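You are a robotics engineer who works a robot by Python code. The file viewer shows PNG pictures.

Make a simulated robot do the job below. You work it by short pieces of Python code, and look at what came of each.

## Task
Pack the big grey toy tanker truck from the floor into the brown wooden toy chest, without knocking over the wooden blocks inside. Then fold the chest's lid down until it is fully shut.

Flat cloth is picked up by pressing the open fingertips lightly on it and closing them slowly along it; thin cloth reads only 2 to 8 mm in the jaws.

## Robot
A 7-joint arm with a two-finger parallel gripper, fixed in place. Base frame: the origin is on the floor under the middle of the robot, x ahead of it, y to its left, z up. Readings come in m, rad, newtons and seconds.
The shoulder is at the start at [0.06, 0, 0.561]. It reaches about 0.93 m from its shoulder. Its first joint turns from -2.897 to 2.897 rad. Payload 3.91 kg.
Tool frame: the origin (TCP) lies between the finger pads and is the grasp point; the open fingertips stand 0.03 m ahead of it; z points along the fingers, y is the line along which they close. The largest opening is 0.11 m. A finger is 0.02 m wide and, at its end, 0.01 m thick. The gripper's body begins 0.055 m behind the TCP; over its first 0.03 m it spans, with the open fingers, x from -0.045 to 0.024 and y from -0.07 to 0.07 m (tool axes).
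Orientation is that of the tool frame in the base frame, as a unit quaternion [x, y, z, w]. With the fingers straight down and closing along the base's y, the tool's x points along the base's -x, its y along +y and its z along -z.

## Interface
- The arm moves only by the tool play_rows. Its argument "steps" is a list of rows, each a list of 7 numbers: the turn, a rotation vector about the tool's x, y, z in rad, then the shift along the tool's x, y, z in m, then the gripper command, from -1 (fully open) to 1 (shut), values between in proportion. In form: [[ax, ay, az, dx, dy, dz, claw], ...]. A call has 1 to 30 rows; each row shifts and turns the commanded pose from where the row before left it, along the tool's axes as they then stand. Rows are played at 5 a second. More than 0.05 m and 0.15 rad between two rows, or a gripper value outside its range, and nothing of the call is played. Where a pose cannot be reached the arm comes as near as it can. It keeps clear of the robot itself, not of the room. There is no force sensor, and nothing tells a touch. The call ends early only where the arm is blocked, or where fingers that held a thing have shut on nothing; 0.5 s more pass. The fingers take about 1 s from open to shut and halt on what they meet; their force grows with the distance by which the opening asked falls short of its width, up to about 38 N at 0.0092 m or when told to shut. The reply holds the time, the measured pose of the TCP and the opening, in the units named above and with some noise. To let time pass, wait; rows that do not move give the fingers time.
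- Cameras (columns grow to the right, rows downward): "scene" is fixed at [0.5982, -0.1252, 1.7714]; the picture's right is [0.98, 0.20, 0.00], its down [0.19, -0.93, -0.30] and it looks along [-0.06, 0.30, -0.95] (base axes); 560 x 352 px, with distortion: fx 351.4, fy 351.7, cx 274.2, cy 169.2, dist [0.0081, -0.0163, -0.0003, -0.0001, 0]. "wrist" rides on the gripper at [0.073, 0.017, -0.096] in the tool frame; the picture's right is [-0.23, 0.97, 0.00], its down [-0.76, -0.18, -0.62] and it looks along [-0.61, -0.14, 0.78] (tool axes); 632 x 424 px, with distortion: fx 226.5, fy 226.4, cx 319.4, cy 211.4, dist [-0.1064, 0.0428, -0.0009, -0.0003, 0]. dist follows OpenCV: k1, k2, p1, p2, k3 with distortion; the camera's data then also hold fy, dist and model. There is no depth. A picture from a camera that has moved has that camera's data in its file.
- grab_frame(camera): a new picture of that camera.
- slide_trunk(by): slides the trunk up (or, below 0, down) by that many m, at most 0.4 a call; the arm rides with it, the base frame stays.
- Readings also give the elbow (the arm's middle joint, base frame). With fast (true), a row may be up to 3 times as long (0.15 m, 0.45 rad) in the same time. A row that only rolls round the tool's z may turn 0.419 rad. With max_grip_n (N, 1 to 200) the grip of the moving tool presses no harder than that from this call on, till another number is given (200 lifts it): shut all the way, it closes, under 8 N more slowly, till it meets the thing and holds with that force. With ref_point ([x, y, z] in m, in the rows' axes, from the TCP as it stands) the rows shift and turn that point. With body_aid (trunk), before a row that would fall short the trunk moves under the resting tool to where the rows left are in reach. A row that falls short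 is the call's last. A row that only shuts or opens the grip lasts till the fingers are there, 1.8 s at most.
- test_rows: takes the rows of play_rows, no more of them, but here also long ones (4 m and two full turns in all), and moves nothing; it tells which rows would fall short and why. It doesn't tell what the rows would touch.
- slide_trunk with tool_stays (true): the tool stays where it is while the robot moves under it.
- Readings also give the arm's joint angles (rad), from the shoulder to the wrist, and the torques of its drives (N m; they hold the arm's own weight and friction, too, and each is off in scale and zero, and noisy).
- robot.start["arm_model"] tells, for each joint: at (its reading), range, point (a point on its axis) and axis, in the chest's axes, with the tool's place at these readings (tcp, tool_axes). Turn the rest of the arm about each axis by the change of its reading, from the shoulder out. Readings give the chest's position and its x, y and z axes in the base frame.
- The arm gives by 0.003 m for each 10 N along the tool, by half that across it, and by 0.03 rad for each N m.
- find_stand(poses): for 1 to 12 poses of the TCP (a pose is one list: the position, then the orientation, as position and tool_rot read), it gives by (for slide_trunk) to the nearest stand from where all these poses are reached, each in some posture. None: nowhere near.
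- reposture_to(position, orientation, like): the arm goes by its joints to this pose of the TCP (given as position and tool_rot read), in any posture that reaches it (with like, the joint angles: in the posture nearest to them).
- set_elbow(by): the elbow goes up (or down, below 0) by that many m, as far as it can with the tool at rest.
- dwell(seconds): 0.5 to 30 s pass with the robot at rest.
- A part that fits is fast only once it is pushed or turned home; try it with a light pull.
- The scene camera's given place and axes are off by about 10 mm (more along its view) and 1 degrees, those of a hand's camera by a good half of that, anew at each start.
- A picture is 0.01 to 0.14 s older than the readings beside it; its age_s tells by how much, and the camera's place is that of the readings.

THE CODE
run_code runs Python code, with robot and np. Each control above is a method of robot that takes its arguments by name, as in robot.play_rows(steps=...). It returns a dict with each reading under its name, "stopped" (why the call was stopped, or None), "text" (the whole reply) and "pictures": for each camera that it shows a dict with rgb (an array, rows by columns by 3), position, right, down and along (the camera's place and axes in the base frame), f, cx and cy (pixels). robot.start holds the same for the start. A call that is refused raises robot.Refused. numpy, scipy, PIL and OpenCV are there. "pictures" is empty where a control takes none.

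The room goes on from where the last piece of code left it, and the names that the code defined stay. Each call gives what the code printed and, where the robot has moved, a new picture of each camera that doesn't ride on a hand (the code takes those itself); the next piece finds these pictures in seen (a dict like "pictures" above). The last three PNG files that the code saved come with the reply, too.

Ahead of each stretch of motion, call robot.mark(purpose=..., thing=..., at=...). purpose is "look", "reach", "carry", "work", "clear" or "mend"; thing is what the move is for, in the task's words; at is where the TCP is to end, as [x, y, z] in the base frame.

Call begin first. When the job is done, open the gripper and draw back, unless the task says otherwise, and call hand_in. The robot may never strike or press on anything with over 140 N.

Request:
begin()

```text
The code runs in /workdir/runs/start0.
t: 0.0
position: [0.4443, 0.069, 0.8304]
tool_rot: [0.0, 1.0, 0.0, 0.0]
opening: 0.1101
joint angles: [-0.171, 0.049, 0.003, 1.328, 0.0, 1.765, 0.175]
joint torques: [-0.15, -12.33, -0.41, -7.56, 0.04, 0.05, -0.08]
elbow: [0.1149, 0.01, 0.9325]
trunk travel left (down, up): [-0.116, 0.074]
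chest position: [0.0005, 0.0001, 0.5611]
chest axes: [[1.0, 0.0, -0.0013], [0.0, 1.0, -0.0014], [0.0013, 0.0014, 1.0]]
at 0 s; pictures: scene
```

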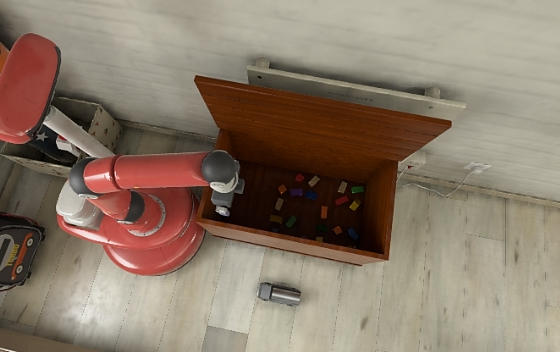

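```python
from PIL import Image
import cv2, json
print({k:v for k,v in robot.start.items() if k not in('pictures',)})
p=robot.start['pictures']
for c in p: print(c,{k:v for k,v in p[c].items() if k!='rgb'})
r=robot.grab_frame(camera='scene'); S0=r['pictures']['scene']
r=robot.grab_frame(camera='wrist'); W0=r['pictures']['wrist']
print({k:v for k,v in W0.items() if k!='rgb'})
Image.fromarray(S0['rgb']).resize((1680,1056),Image.LANCZOS).save('s.png')
Image.fromarray(W0['rgb']).resize((1264,848),Image.LANCZOS).save('w.png')
```

```text
{'stopped': None, 'text': 't: 0.0\nposition: [0.4443, 0.069, 0.8304]\ntool_rot: [0.0, 1.0, 0.0, 0.0]\nopening: 0.1101\njoint angles: [-0.171, 0.049, 0.003, 1.328, 0.0, 1.765, 0.175]\njoint torques: [-0.15, -12.33, -0.41, -7.56, 0.04, 0.05, -0.08]\nelbow: [0.1149, 0.01, 0.9325]\ntrunk travel left (down, up): [-0.116, 0.074]\nchest position: [0.0005, 0.0001, 0.5611]\nchest axes: [[1.0, 0.0, -0.0013], [0.0, 1.0, -0.0014], [0.0013, 0.0014, 1.0]]', 't': 0.0, 'position': [0.4443, 0.069, 0.8304], 'tool_rot': [0.0, 1.0, 0.0, 0.0], 'opening': 0.1101, 'joint angles': [-0.171, 0.049, 0.003, 1.328, 0.0, 1.765, 0.175], 'joint torques': [-0.15, -12.33, -0.41, -7.56, 0.04, 0.05, -0.08], 'elbow': [0.1149, 0.01, 0.9325], 'trunk travel left (down, up)': [-0.116, 0.074], 'chest position': [0.0005, 0.0001, 0.5611], 'chest axes': [[1.0, 0.0, -0.0013], [0.0, 1.0, -0.0014], [0.0013, 0.0014, 1.0]], 'arm_model': {'at': [-0.17139, 0.04957, 0.00367, 1.32732, 0.00017, 1.76418, 0.17523], 'range': [[-2.86234, 2.86234], [-1.46608, 2.05949], [-2.56563, 2.56563], [0.03491, 2.56563], [-2.86234, 2.86234], [-2.00713, 2.00713], [-3.00197, 3.00197]], 'point': [[0.0595, -0.0005, -0.1672], [0.0593, -0.0008, 0.0003], [0.0646, 0.0, 0.1125], [0.1145, 0.0085, 0.3724], [0.2141, 0.026,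 0.4312], [0.4411, 0.0661, 0.4768], [0.4412, 0.0663, 0.4068]], 'axis': [[0.0013, 0.0014, -1.0], [-0.1706, 0.9853, 0.0012], [0.0476, 0.0071, 0.9988], [-0.1743, 0.9847, 0.0013], [0.966, 0.1707, 0.194], [-0.1743, 0.9847, 0.0015], [0.0016, 0.0018, -1.0]], 'slides': [False, False, False, False, False, False, False], 'tcp': [0.4414, 0.0665, 0.2718], 'tool_axes': [[-1.0, 0.0, -0.0016], [0.0, 1.0, 0.0018], [0.0016, 0.0018, -1.0]]}}
scene {'position': array([ 0.5982, -0.1252,  1.7714]), 'right': array([0.9806, 0.1959, 0.    ]), 'down': array([ 0.1867, -0.9347, -0.3025]), 'along': array([-0.0592,  0.2966, -0.9532]), 'f': 351.4, 'cx': 274.2, 'cy': 169.2, 'fy': 351.7, 'dist': array([ 0.0081, -0.0163, -0.0003, -0.0001,  0.    ]), 'model': 'radial', 'age_s': 0.034}
wrist {'position': array([0.3711, 0.0852, 0.9281]), 'right': array([ 0.2283,  0.9737, -0.0013]), 'down': array([ 0.7619, -0.1778,  0.6227]), 'along': array([ 0.606 , -0.1431, -0.7824]), 'f': 226.5, 'cx': 319.4, 'cy': 211.4, 'fy': 226.4, 'dist': array([-0.1064,  0.0428, -0.0009, -0.0003,  0.    ]), 'model': 'radial', 'age_s': 0.023}
{'position': array([0.3712, 0.0849, 0.9284]), 'right': array([ 0.2283,  0.9737, -0.0025]), 'down': array([ 0.7625, -0.1772,  0.6222]), 'along': array([ 0.6053, -0.1439, -0.7829]), 'f': 226.5, 'cx': 319.4, 'cy': 211.4, 'fy': 226.4, 'dist': array([-0.1064,  0.0428, -0.0009, -0.0003,  0.    ]), 'model': 'radial', 'age_s': 0.039}
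at 2 s; pictures: s.png, w.png
```

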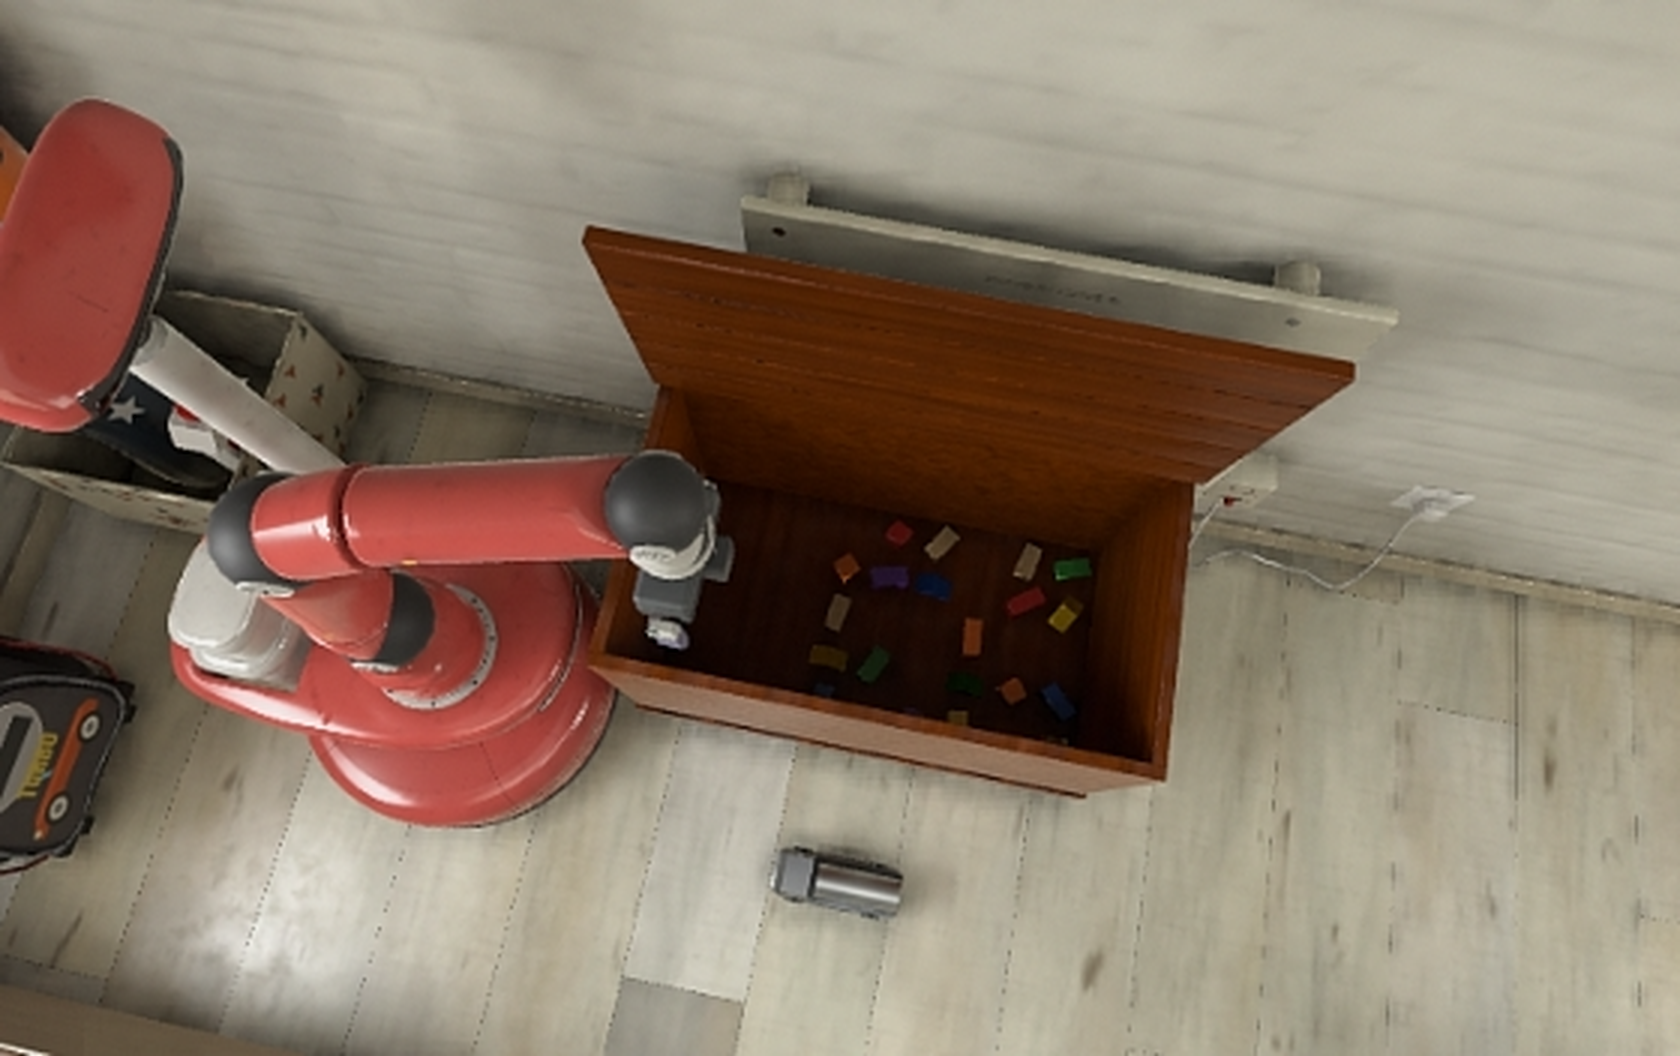

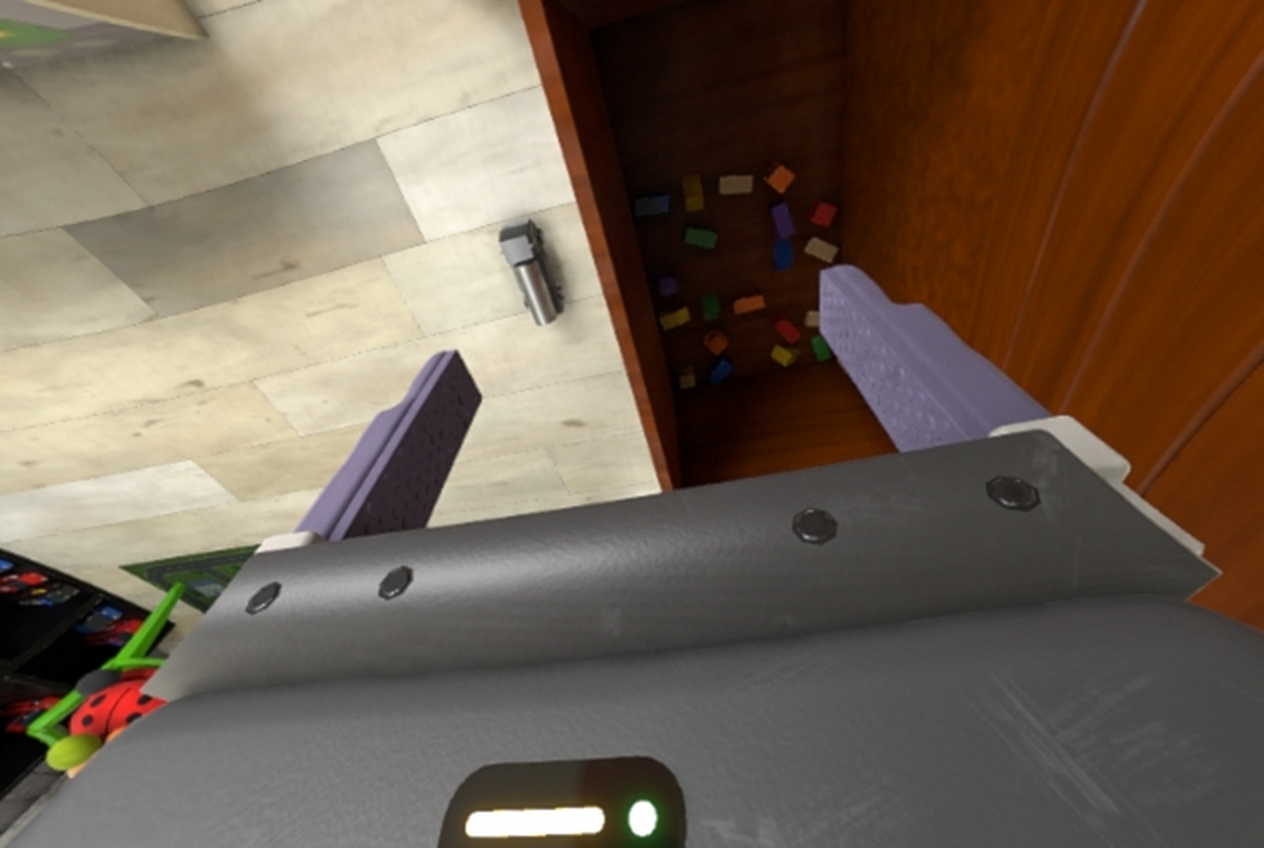

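```python
from scipy.spatial.transform import Rotation as Rot, Slerp
def K(c): return np.array([[c['f'],0,c['cx']],[0,c.get('fy',c['f']),c['cy']],[0,0,1.]])
def RC(c): return np.array([c['right'],c['down'],c['along']]).T
def ray(c,u,v):
    x=cv2.undistortPointsIter(np.array([[[u,v]]],float),K(c),np.array(c['dist'],float),None,None,(3,100,1e-9))[0,0]
    d=RC(c)@np.array([x[0],x[1],1.]); return np.array(c['position']),d/np.linalg.norm(d)
def onz(c,u,v,z):
    o,d=ray(c,u,v); return o+d*(z-o[2])/d[2]
def proj(c,P):
    P=np.atleast_2d(np.array(P,float)); Q=(P-np.array(c['position']))@RC(c)
    return cv2.projectPoints(Q,np.zeros(3),np.zeros(3),K(c),np.array(c['dist'],float))[0][:,0]
def tri(*obs):
    A=np.zeros((3,3));b=np.zeros(3);rs=[ray(*o) for o in obs]
    for o,d in rs:
        M=np.eye(3)-np.outer(d,d);A+=M;b+=M@o
    P=np.linalg.solve(A,b)
    return P,[round(float(np.linalg.norm(np.cross(P-o,d))),4) for o,d in rs]
def grab(cam,n=6):
    fs=[robot.grab_frame(camera=cam)['pictures'][cam] for _ in range(n)]
    c=dict(fs[-1]); c['rgb']=np.mean([f['rgb'].astype(float) for f in fs],0)
    for k in('position','right','down','along'): c[k]=np.mean([f[k] for f in fs],0)
    return c
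def crop(c,box,s,name,gamma=1.0,pts=None,step=10):
    x0,y0,x1,y1=box
    im=(255*(np.clip(c['rgb'][y0:y1,x0:x1],0,255)/255.)**gamma).astype(np.uint8)
    im=cv2.resize(im,None,fx=s,fy=s,interpolation=cv2.INTER_CUBIC)
    for x in range(-(-x0//step)*step,x1,step):
        X=int((x-x0+.5)*s); cv2.line(im,(X,0),(X,8),(0,255,255),1); cv2.putText(im,str(x),(X-12,20),0,.38,(0,255,255),1)
    for y in range(-(-y0//step)*step,y1,step):
        Y=int((y-y0+.5)*s); cv2.line(im,(0,Y),(8,Y),(0,255,255),1); cv2.putText(im,str(y),(10,Y+4),0,.38,(0,255,255),1)
    if pts is not None:
        for u,v in pts: cv2.circle(im,(int((u-x0+.5)*s),int((v-y0+.5)*s)),3,(0,255,0),1)
    Image.fromarray(im).save(name)
S0=grab('scene');W0=grab('wrist')
crop(S0,(185,60,465,275),5,'a.png',0.6,step=20)
crop(S0,(245,270,315,320),16,'b.png',0.8,step=5)
crop(W0,(230,0,480,260),5,'c.png',0.55,step=20)
np.set_printoptions(precision=4,suppress=True)
```

```text
at 2 s; pictures: a.png, b.png, c.png
```

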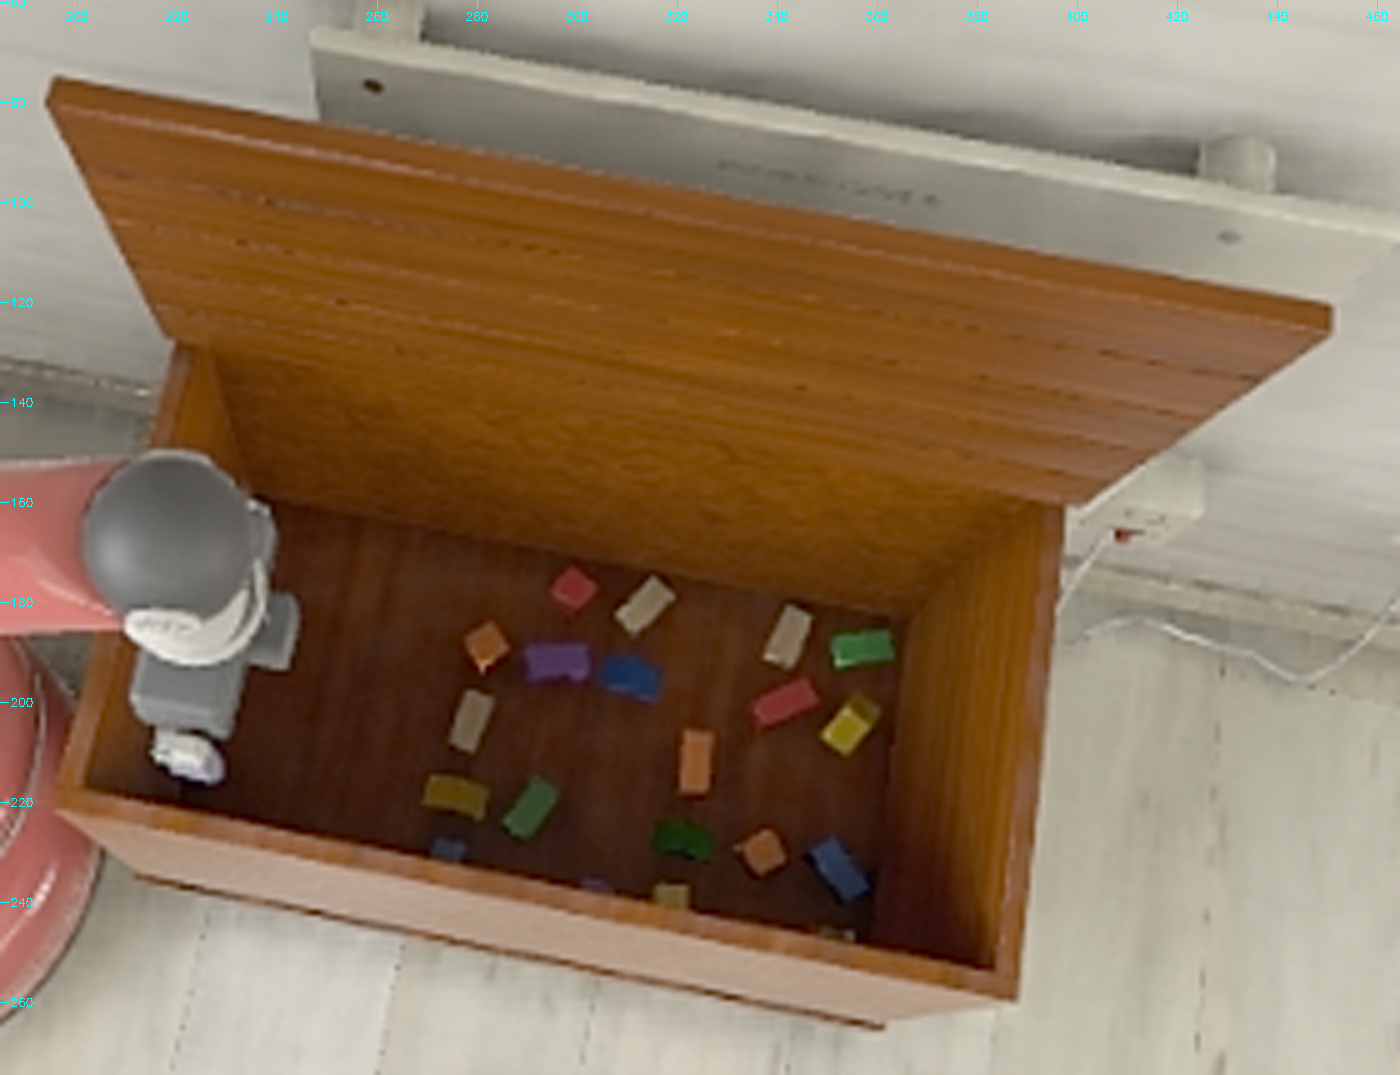

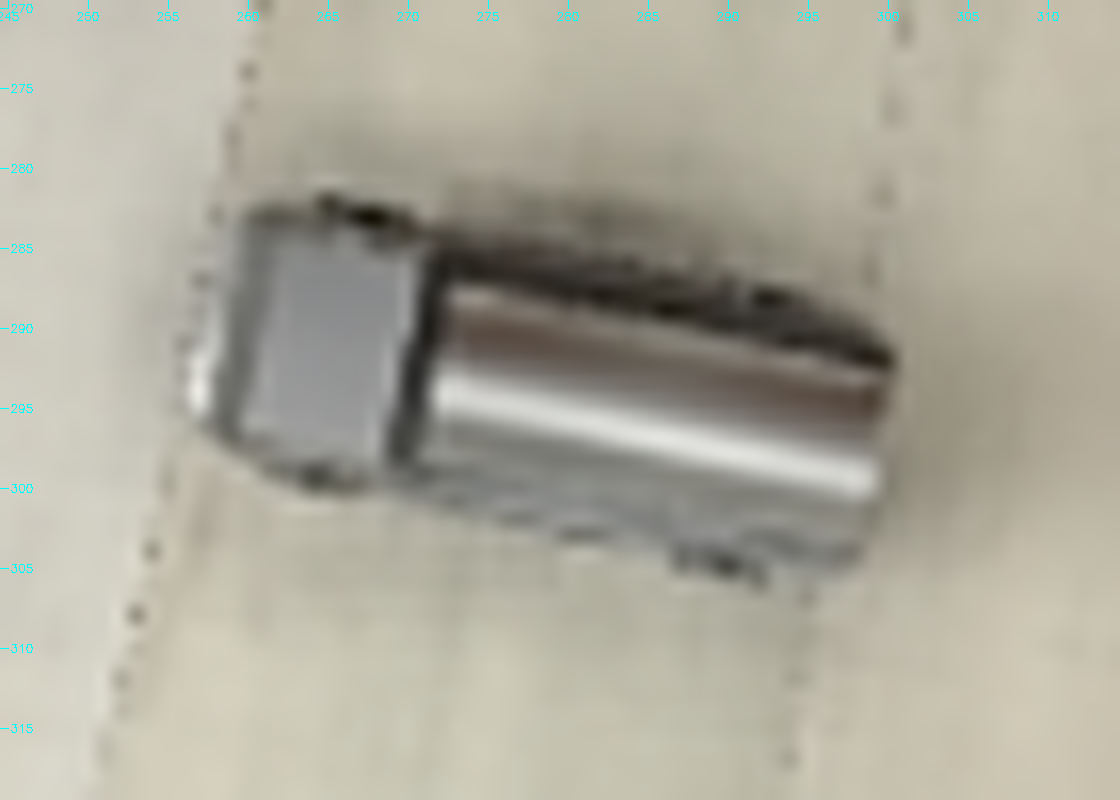

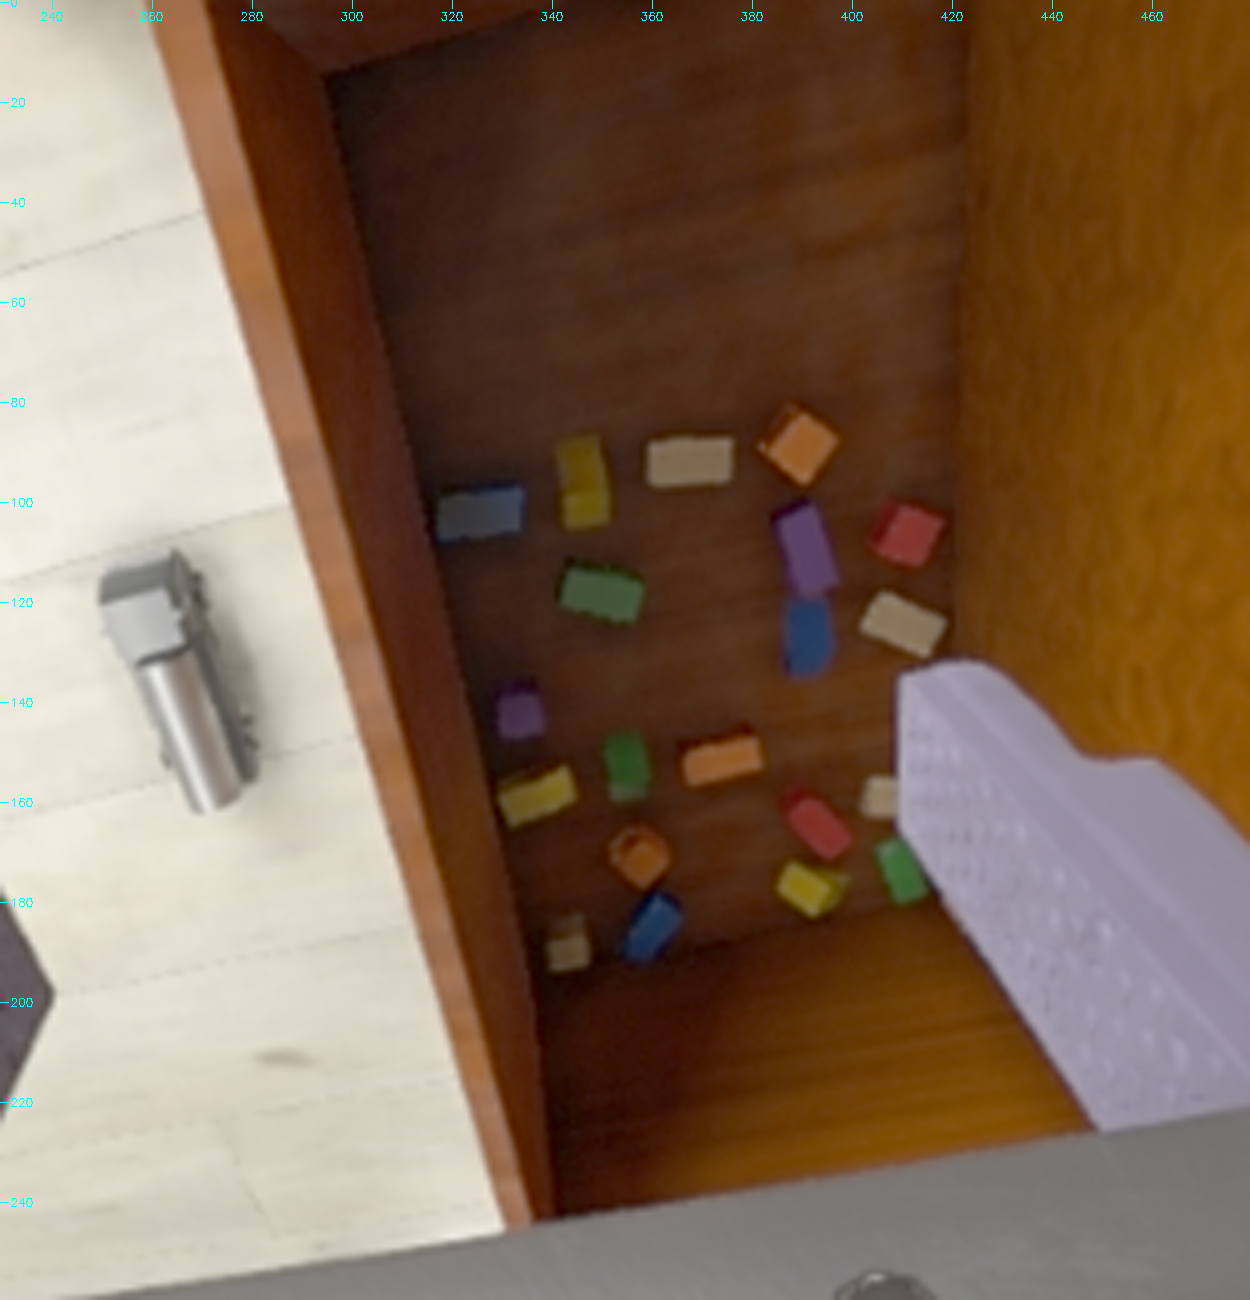

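```python
def A(x,y): return (S0,185+x/5-.5,60+y/5-.5)
def B(x,y): return (S0,245+x/16-.5,270+y/16-.5)
def C(x,y): return (W0,230+x/5-.5,y/5-.5)
pairs={'orange':(A(487,646),C(803,447)),'red':(A(574,588),C(911,535)),'nat':(A(472,720),C(690,462)),'nat2':(A(645,604),C(903,624)),'green':(A(531,807),C(601,594)),'or2':(A(696,763),C(722,760)),'red2':(A(786,702),C(820,826)),'blue':(A(839,869),C(654,929)),'purple':(A(558,661),C(806,551)),
'cab':(B(335,345),C(146,625)),'tankend':(B(880,465),C(213,808))}
for k,v in pairs.items(): print(k,*tri(*v))
print('floor pts',onz(*A(137,877),0),onz(*A(885,1028),0))
for z in(.35,.4,.45,.5):
    print(z,[onz(*A(*p),z) for p in[(57,808),(1018,1000),(1066,505),(178,345)]])
    print('   w',[onz(*C(*p),z) for p in[(152,0),(505,1228),(205,0),(535,1222)]])
for z in(.7,.75,.8,.85,.9):
    print(z,[onz(*A(*p),z) for p in[(47,100),(55,75),(1332,333),(1332,308)]])
for z in(.02,.04,.06): print([onz(*C(*p),z) for p in[(325,75),(535,985),(970,30),(955,640)]],onz(*A(905,615),z))
```

```text
orange [0.5511 0.2877 0.1234] [0.01, 0.01]
red [0.6251 0.3638 0.11  ] [0.0117, 0.0117]
nat [0.5487 0.2155 0.114 ] [0.0103, 0.0103]
nat2 [0.6974 0.3675 0.0844] [0.0131, 0.0131]
green [0.6182 0.1426 0.1284] [0.01, 0.01]
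or2 [0.7667 0.2166 0.1113] [0.0105, 0.0105]
red2 [0.845  0.293  0.1022] [0.0119, 0.0119]
blue [0.9148 0.1462 0.1012] [0.01, 0.01]
purple [0.6211 0.2885 0.1139] [0.0104, 0.0104]
cab [ 0.5651 -0.178   0.1279] [0.0048, 0.0048]
tankend [ 0.7175 -0.1824  0.1147] [0.0079, 0.0079]
floor pts [0.2506 0.028  0.    ] [1.0004 0.0296 0.    ]
0.35 [array([0.242 , 0.0387, 0.35  ]), array([1.0206, 0.0405, 0.35  ]), array([1.0199, 0.4587, 0.35  ]), array([0.2395, 0.4546, 0.35  ])]
   w [array([ 0.2807, -0.0139,  0.35  ]), array([ 0.9833, -0.0178,  0.35  ]), array([0.2856, 0.0061, 0.35  ]), array([0.9821, 0.0051, 0.35  ])]
0.4 [array([0.2545, 0.033 , 0.4   ]), array([1.0058, 0.0347, 0.4   ]), array([1.0051, 0.4381, 0.4   ]), array([0.2521, 0.4342, 0.4   ])]
   w [array([ 0.2886, -0.0054,  0.4   ]), array([ 0.9304, -0.0089,  0.4   ]), array([0.293 , 0.0129, 0.4   ]), array([0.9293, 0.012 , 0.4   ])]
0.45 [array([0.2671, 0.0272, 0.45  ]), array([0.9909, 0.0289, 0.45  ]), array([0.9903, 0.4176, 0.45  ]), array([0.2648, 0.4138, 0.45  ])]
   w [array([0.2964, 0.0032, 0.45  ]), array([ 0.8775, -0.    ,  0.45  ]), array([0.3004, 0.0197, 0.45  ]), array([0.8765, 0.0189, 0.45  ])]
0.5 [array([0.2796, 0.0214, 0.5   ]), array([0.976, 0.023, 0.5  ]), array([0.9754, 0.397 , 0.5   ]), array([0.2774, 0.3934, 0.5   ])]
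   w [array([0.3042, 0.0117, 0.5   ]), array([0.8246, 0.0089, 0.5   ]), array([0.3078, 0.0266, 0.5   ]), array([0.8236, 0.0258, 0.5   ])]
0.7 [array([0.1939, 0.474 , 0.7   ]), array([0.1941, 0.4944, 0.7   ]), array([1.0784, 0.4705, 0.7   ]), array([1.0775, 0.4889, 0.7   ])]
0.75 [array([0.2127, 0.4461, 0.75  ]), array([0.213 , 0.4655, 0.75  ]), array([1.0559, 0.4427, 0.75  ]), array([1.0551, 0.4602, 0.75  ])]
0.8 [array([0.2316, 0.4181, 0.8   ]), array([0.2318, 0.4366, 0.8   ]), array([1.0335, 0.4149, 0.8   ]), array([1.0328, 0.4316, 0.8   ])]
0.85 [array([0.2505, 0.3901, 0.85  ]), array([0.2507, 0.4076, 0.85  ]), array([1.0111, 0.3871, 0.85  ]), array([1.0104, 0.4029, 0.85  ])]
0.9 [array([0.2694, 0.3622, 0.9   ]), array([0.2696, 0.3787, 0.9   ]), array([0.9887, 0.3593, 0.9   ]), array([0.988 , 0.3742, 0.9   ])]
[array([0.2876, 0.0221, 0.02  ]), array([1.0021, 0.0203, 0.02  ]), array([0.3562, 0.4166, 0.02  ]), array([0.7435, 0.4165, 0.02  ])] [0.9659 0.4415 0.02  ]
[array([0.2895, 0.0235, 0.04  ]), array([0.9882, 0.0217, 0.04  ]), array([0.3566, 0.4093, 0.04  ]), array([0.7353, 0.4092, 0.04  ])] [0.9617 0.435  0.04  ]
[array([0.2913, 0.0249, 0.06  ]), array([0.9743, 0.0231, 0.06  ]), array([0.3569, 0.402 , 0.06  ]), array([0.7271, 0.4019, 0.06  ])] [0.9575 0.4286 0.06  ]
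at 2 s; pictures: none, as the robot has not moved
```

```python
from scipy.optimize import least_squares
from scipy.interpolate import CubicSpline, PchipInterpolator
AM=robot.start['arm_model']
def fk(q,cz=0.5611):
    R=np.eye(3);t=np.zeros(3);pts=[]
    for i in range(7):
        a=np.array(AM['axis'][i]);a/=np.linalg.norm(a);p=np.array(AM['point'][i])
        pts.append(R@p+t)
        Ri=Rot.from_rotvec(a*(q[i]-AM['at'][i])).as_matrix()
        t=t+R@(p-Ri@p);R=R@Ri
    o=np.array([0.0005,0,cz])
    return R@np.array(AM['tcp'])+t+o,R@np.array(AM['tool_axes']).T,np.array(pts)+o
RNG=np.array(AM['range'])
def ik(P,R,q0,cz=0.5611,w=0.003):
    def f(q):
        p,r,_=fk(q,cz);return np.r_[p-P,0.2*Rot.from_matrix(R.as_matrix().T@r).as_rotvec(),w*(q-q0)]
    s=least_squares(f,np.clip(q0,RNG[:,0]+1e-3,RNG[:,1]-1e-3),bounds=(RNG[:,0],RNG[:,1]))
    return s.x,np.linalg.norm(s.fun[:6])
DOWN=Rot.from_quat([0,1,0,0])
def yaw(d): return Rot.from_euler('z',d,degrees=True)*DOWN
cmd=[np.array(robot.start['position']),DOWN]
def rows_from(poses,claw,start=None):
    p,R=start or cmd;out=[]
    cl=np.broadcast_to(claw,len(poses))
    for (P,Q),c in zip(poses,cl):
        out.append([*map(float,(R.inv()*Q).as_rotvec()),*map(float,R.inv().apply(P-p)),float(c)]);p,R=P,Q
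    return out
def path(wps,n,start=None,ramp=0.25):
    w=[tuple(start or cmd)]+[(np.array(p,float),r) for p,r in wps]
    P=np.array([a for a,b in w]);Rs=Rot.concatenate([b for a,b in w])
    d=[max(np.linalg.norm(P[i+1]-P[i]),(Rs[i].inv()*Rs[i+1]).magnitude()/3,1e-5) for i in range(len(w)-1)]
    s=np.r_[0,np.cumsum(d)];s/=s[-1]
    f=PchipInterpolator(s,P);g=Slerp(s,Rs)
    t=(np.arange(n)+.5)/n;v=np.minimum(1,np.minimum(t,1-t)/ramp);u=np.cumsum(v)/v.sum();u=np.clip(u,0,1)
    return [(f(x),g(x)) for x in u]
def show(r):
    print({k:r.get(k) for k in('stopped','t','position','tool_rot','opening','joint angles','joint torques','elbow','chest position')})
def play(poses,claw,**kw):
    global last
    r=robot.play_rows(steps=rows_from(poses,claw),**kw);last=r
    cmd[0],cmd[1]=poses[-1];show(r)
    print('err',np.array(r['position'])-cmd[0],(cmd[1].inv()*Rot.from_quat(r['tool_rot'])).as_rotvec())
    if r['stopped']: print(r['text'])
    return r
def chk(poses,claw=-1,start=None):
    rw=np.array(rows_from(poses,claw,start));print('max',np.linalg.norm(rw[:,:3],axis=1).max(),np.linalg.norm(rw[:,3:6],axis=1).max())
    print(robot.test_rows(steps=rw.tolist())['text'])
q0=np.array(robot.start['joint angles'])
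for P,R in[((.63,-.19,.3),DOWN),((.63,-.19,.055),DOWN),((.41,.2,.6),yaw(90)),((.41,.2,.13),yaw(90))]:
    q,e=ik(np.array(P),R,q0);print(P,q,e,fk(q)[2][[3,4,5]].tolist())
chk(path([((.6,-.17,.55),DOWN),((.63,-.19,.055),DOWN)],26))
print(robot.find_stand(poses=[[.63,-.19,.055,0,1,0,0],[.41,.2,.13,*yaw(90).as_quat()]])['text'])
```

```text
(0.63, -0.19, 0.3) [ 0.339   1.0046  0.0299  1.3822 -0.0397  0.7563 -0.2938] 7.55778127121067e-05 [[0.37713709727055617, -0.11175170086561881, 0.730388639304425], [0.4757928745130822, -0.1432528763310259, 0.6759959600086711], [0.6300698773776955, -0.18999961175877483, 0.5050289482375105]]
(0.63, -0.19, 0.055) [ 0.344   1.5706  0.0451  0.9726 -0.0835  0.6007 -0.2748] 7.731381559856039e-05 [[0.41285211151096884, -0.125313149707189, 0.5237397031953853], [0.5022463656782956, -0.15388828809274832, 0.4539114940810631], [0.6300356930947753, -0.18998408888792787, 0.2600472349629925]]
(0.41, 0.2, 0.6) [-0.2814  0.1157  0.259   1.9356 -0.0341  1.0964 -1.016 ] 0.00010235706964823634 [[0.13319832691121117, 0.030231994941900757, 0.9291542020171588], [0.23232811881153895, 0.09004263545299, 0.9124263318762535], [0.41002924215580233, 0.20005954455789307, 0.8050253985786775]]
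(0.41, 0.2, 0.13) [-0.5018  1.1521  0.02    1.9665 -0.6371  0.0319 -0.4237] 0.0001821918278998149 [[0.3726831464459396, 0.1717108033647308, 0.679518696840216], [0.4072937320063555, 0.19339308703123823, 0.5699019283138167], [0.4102212891337292, 0.20011307083053154, 0.33503464402968486]]
max 0.0 0.05092894189151009
every row is in reach
by: -0.1
at 2 s; pictures: scene
```

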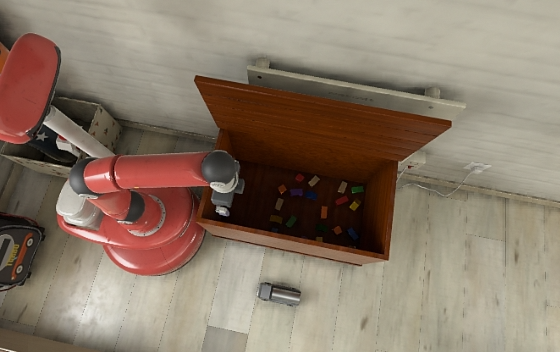

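```python
def T(wps,start=None): 
    print(robot.test_rows(steps=rows_from([(np.array(p,float),r) for p,r in wps],-1,start))['text'])
for yw in(90,-90):
  for z in (.13,.09):
    T([((.6,-.17,.55),DOWN),((.63,-.19,.055),DOWN),((.58,-.17,.55),yaw(yw*.1)),((.41,.2,.55),yaw(yw)),((.41,.2,.3),yaw(yw)),((.41,.2,.2),yaw(yw)),((.41,.2,z),yaw(yw))])
print(robot.find_stand(poses=[[.63,-.19,.055,0,1,0,0]])['text'])
print(robot.find_stand(poses=[[.41,.2,.13,*yaw(90).as_quat()]])['text'])
```

```text
every row is in reach
every row is in reach
every row is in reach
every row is in reach
by: -0.1
by: 0.0
at 2 s; pictures: scene
```

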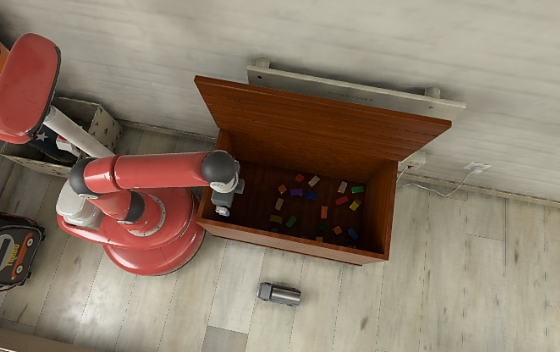

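```python
robot.mark(purpose='reach',thing='grey toy tanker truck',at=[.635,-.19,.06])
ps=path([((.60,-.16,.58),DOWN),((.635,-.19,.23),DOWN)],22)
chk(ps)
play(ps,-1)
W1=grab('wrist');S1=grab('scene')
crop(W1,(0,0,632,424),2,'w.png',0.8,step=50)
crop(W1,(230,60,430,280),5,'c.png',0.8,step=20)
crop(S1,(100,100,420,352),4,'a.png',0.8,step=20)
```

```text
max 0.0 0.04889798862736085
every row is in reach
{'stopped': None, 't': 6.8, 'position': [0.6315, -0.1926, 0.2291], 'tool_rot': [0.0, 1.0, 0.0, 0.0], 'opening': 0.1101, 'joint angles': [0.271, 1.145, -0.089, 1.318, 0.129, 0.682, -0.407], 'joint torques': [-0.29, -29.92, -1.19, -5.52, 0.01, -0.01, -0.05], 'elbow': [0.4048, -0.0993, 0.6778], 'chest position': [0.0014, 0.0011, 0.5606]}
err [-0.0035 -0.0026 -0.0009] [0. 0. 0.]
at 7 s; pictures: scene, w.png, c.png, a.png
```

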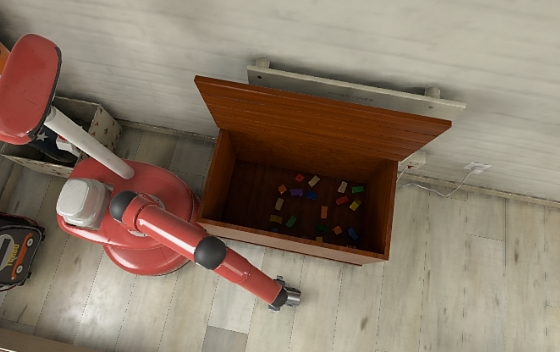

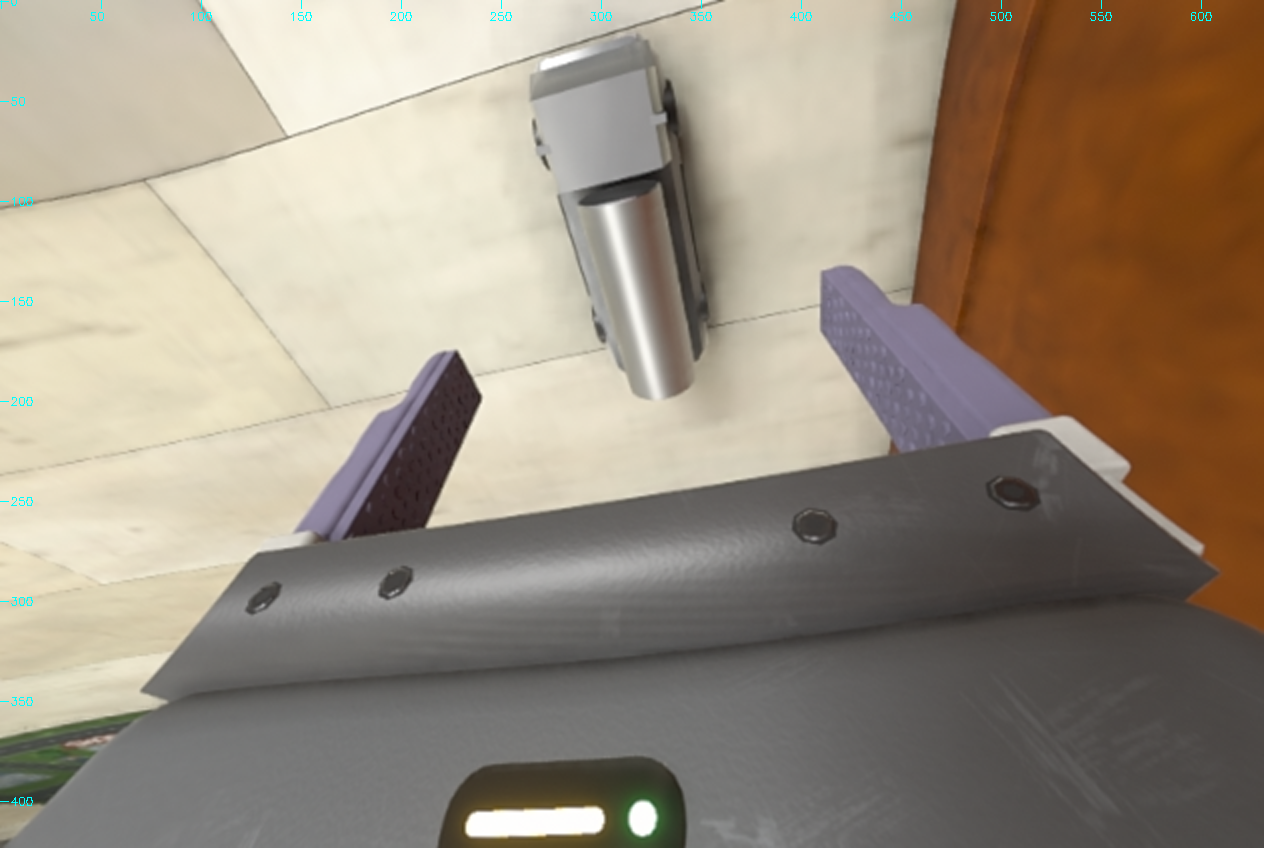

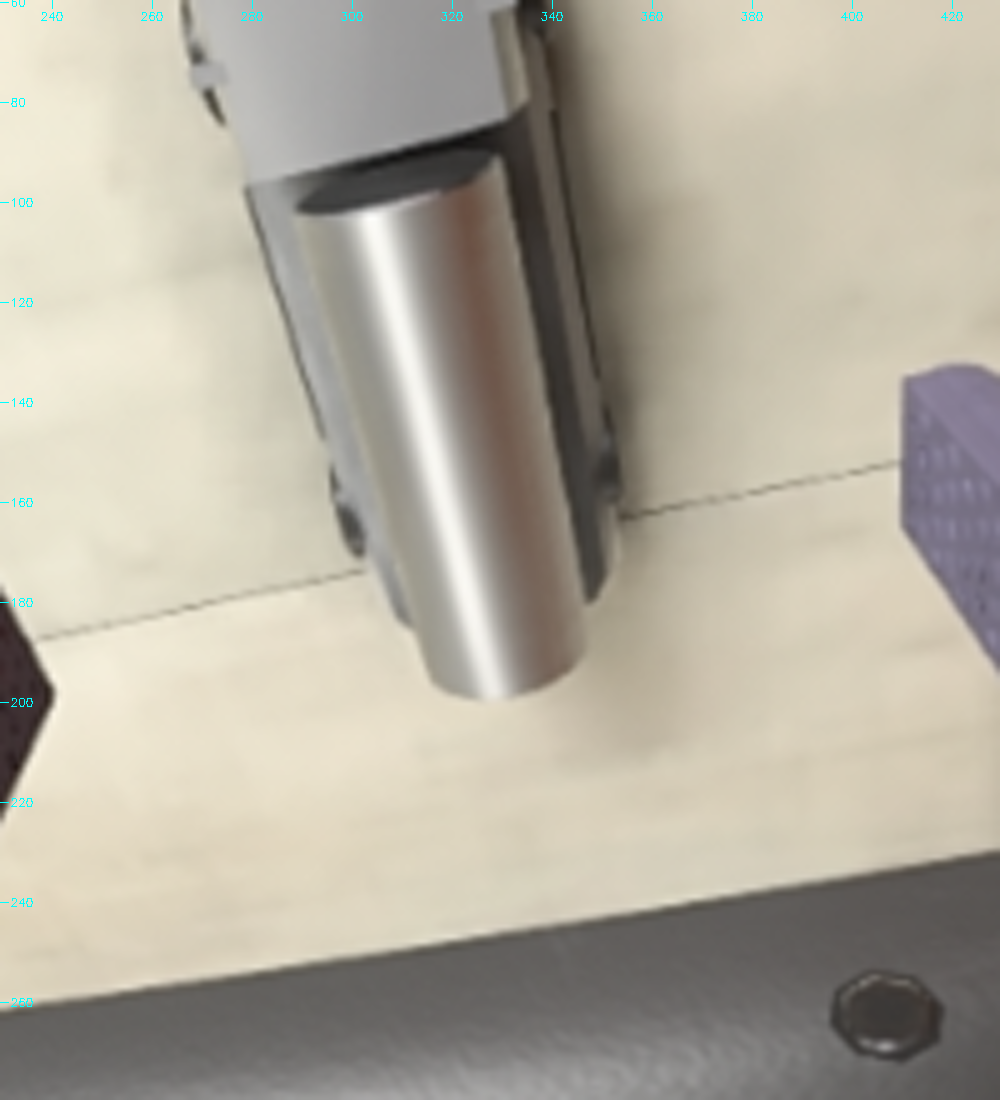

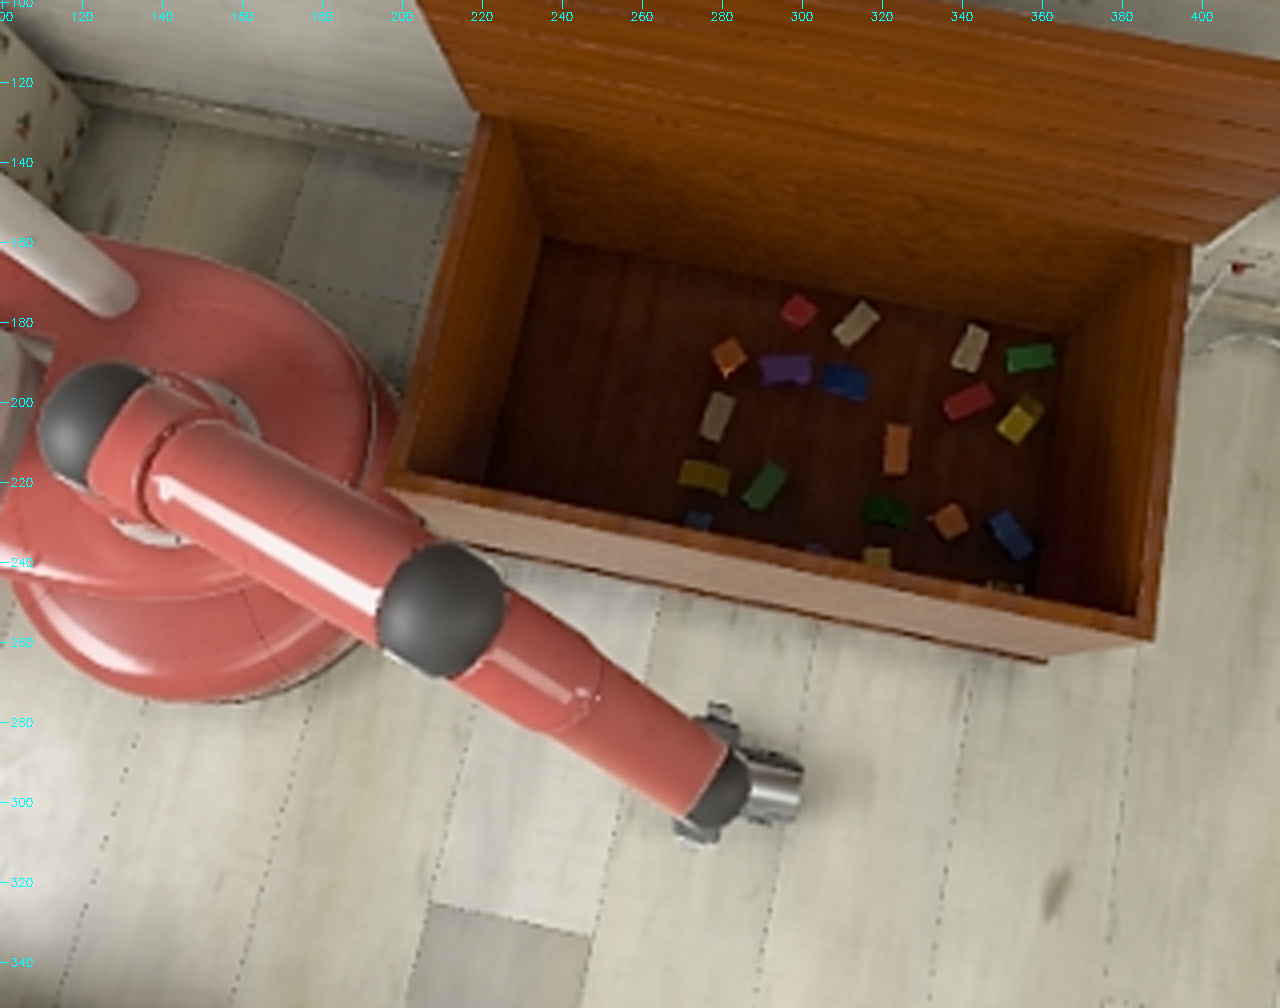

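```python
r=robot.grab_frame(camera='wrist');print(r['text'])
print([robot.grab_frame(camera='wrist')['pictures']['wrist']['position'] for _ in range(4)],W1['position'],W1['along'])
crop(W1,(240,0,380,210),6,'a.png',0.9,step=10)
crop(W0,(180,35,310,175),9,'b.png',1.5,step=10)
crop(S0,(190,230,320,352),9,'c.png',1.3,step=10)
```

```text
taken
[array([ 0.5606, -0.1763,  0.3264]), array([ 0.5606, -0.1763,  0.3264]), array([ 0.5606, -0.1763,  0.3264]), array([ 0.5606, -0.1763,  0.3264])] [ 0.5606 -0.1763  0.3264] [ 0.6059 -0.1428 -0.7826]
at 7 s; pictures: a.png, b.png, c.png
```

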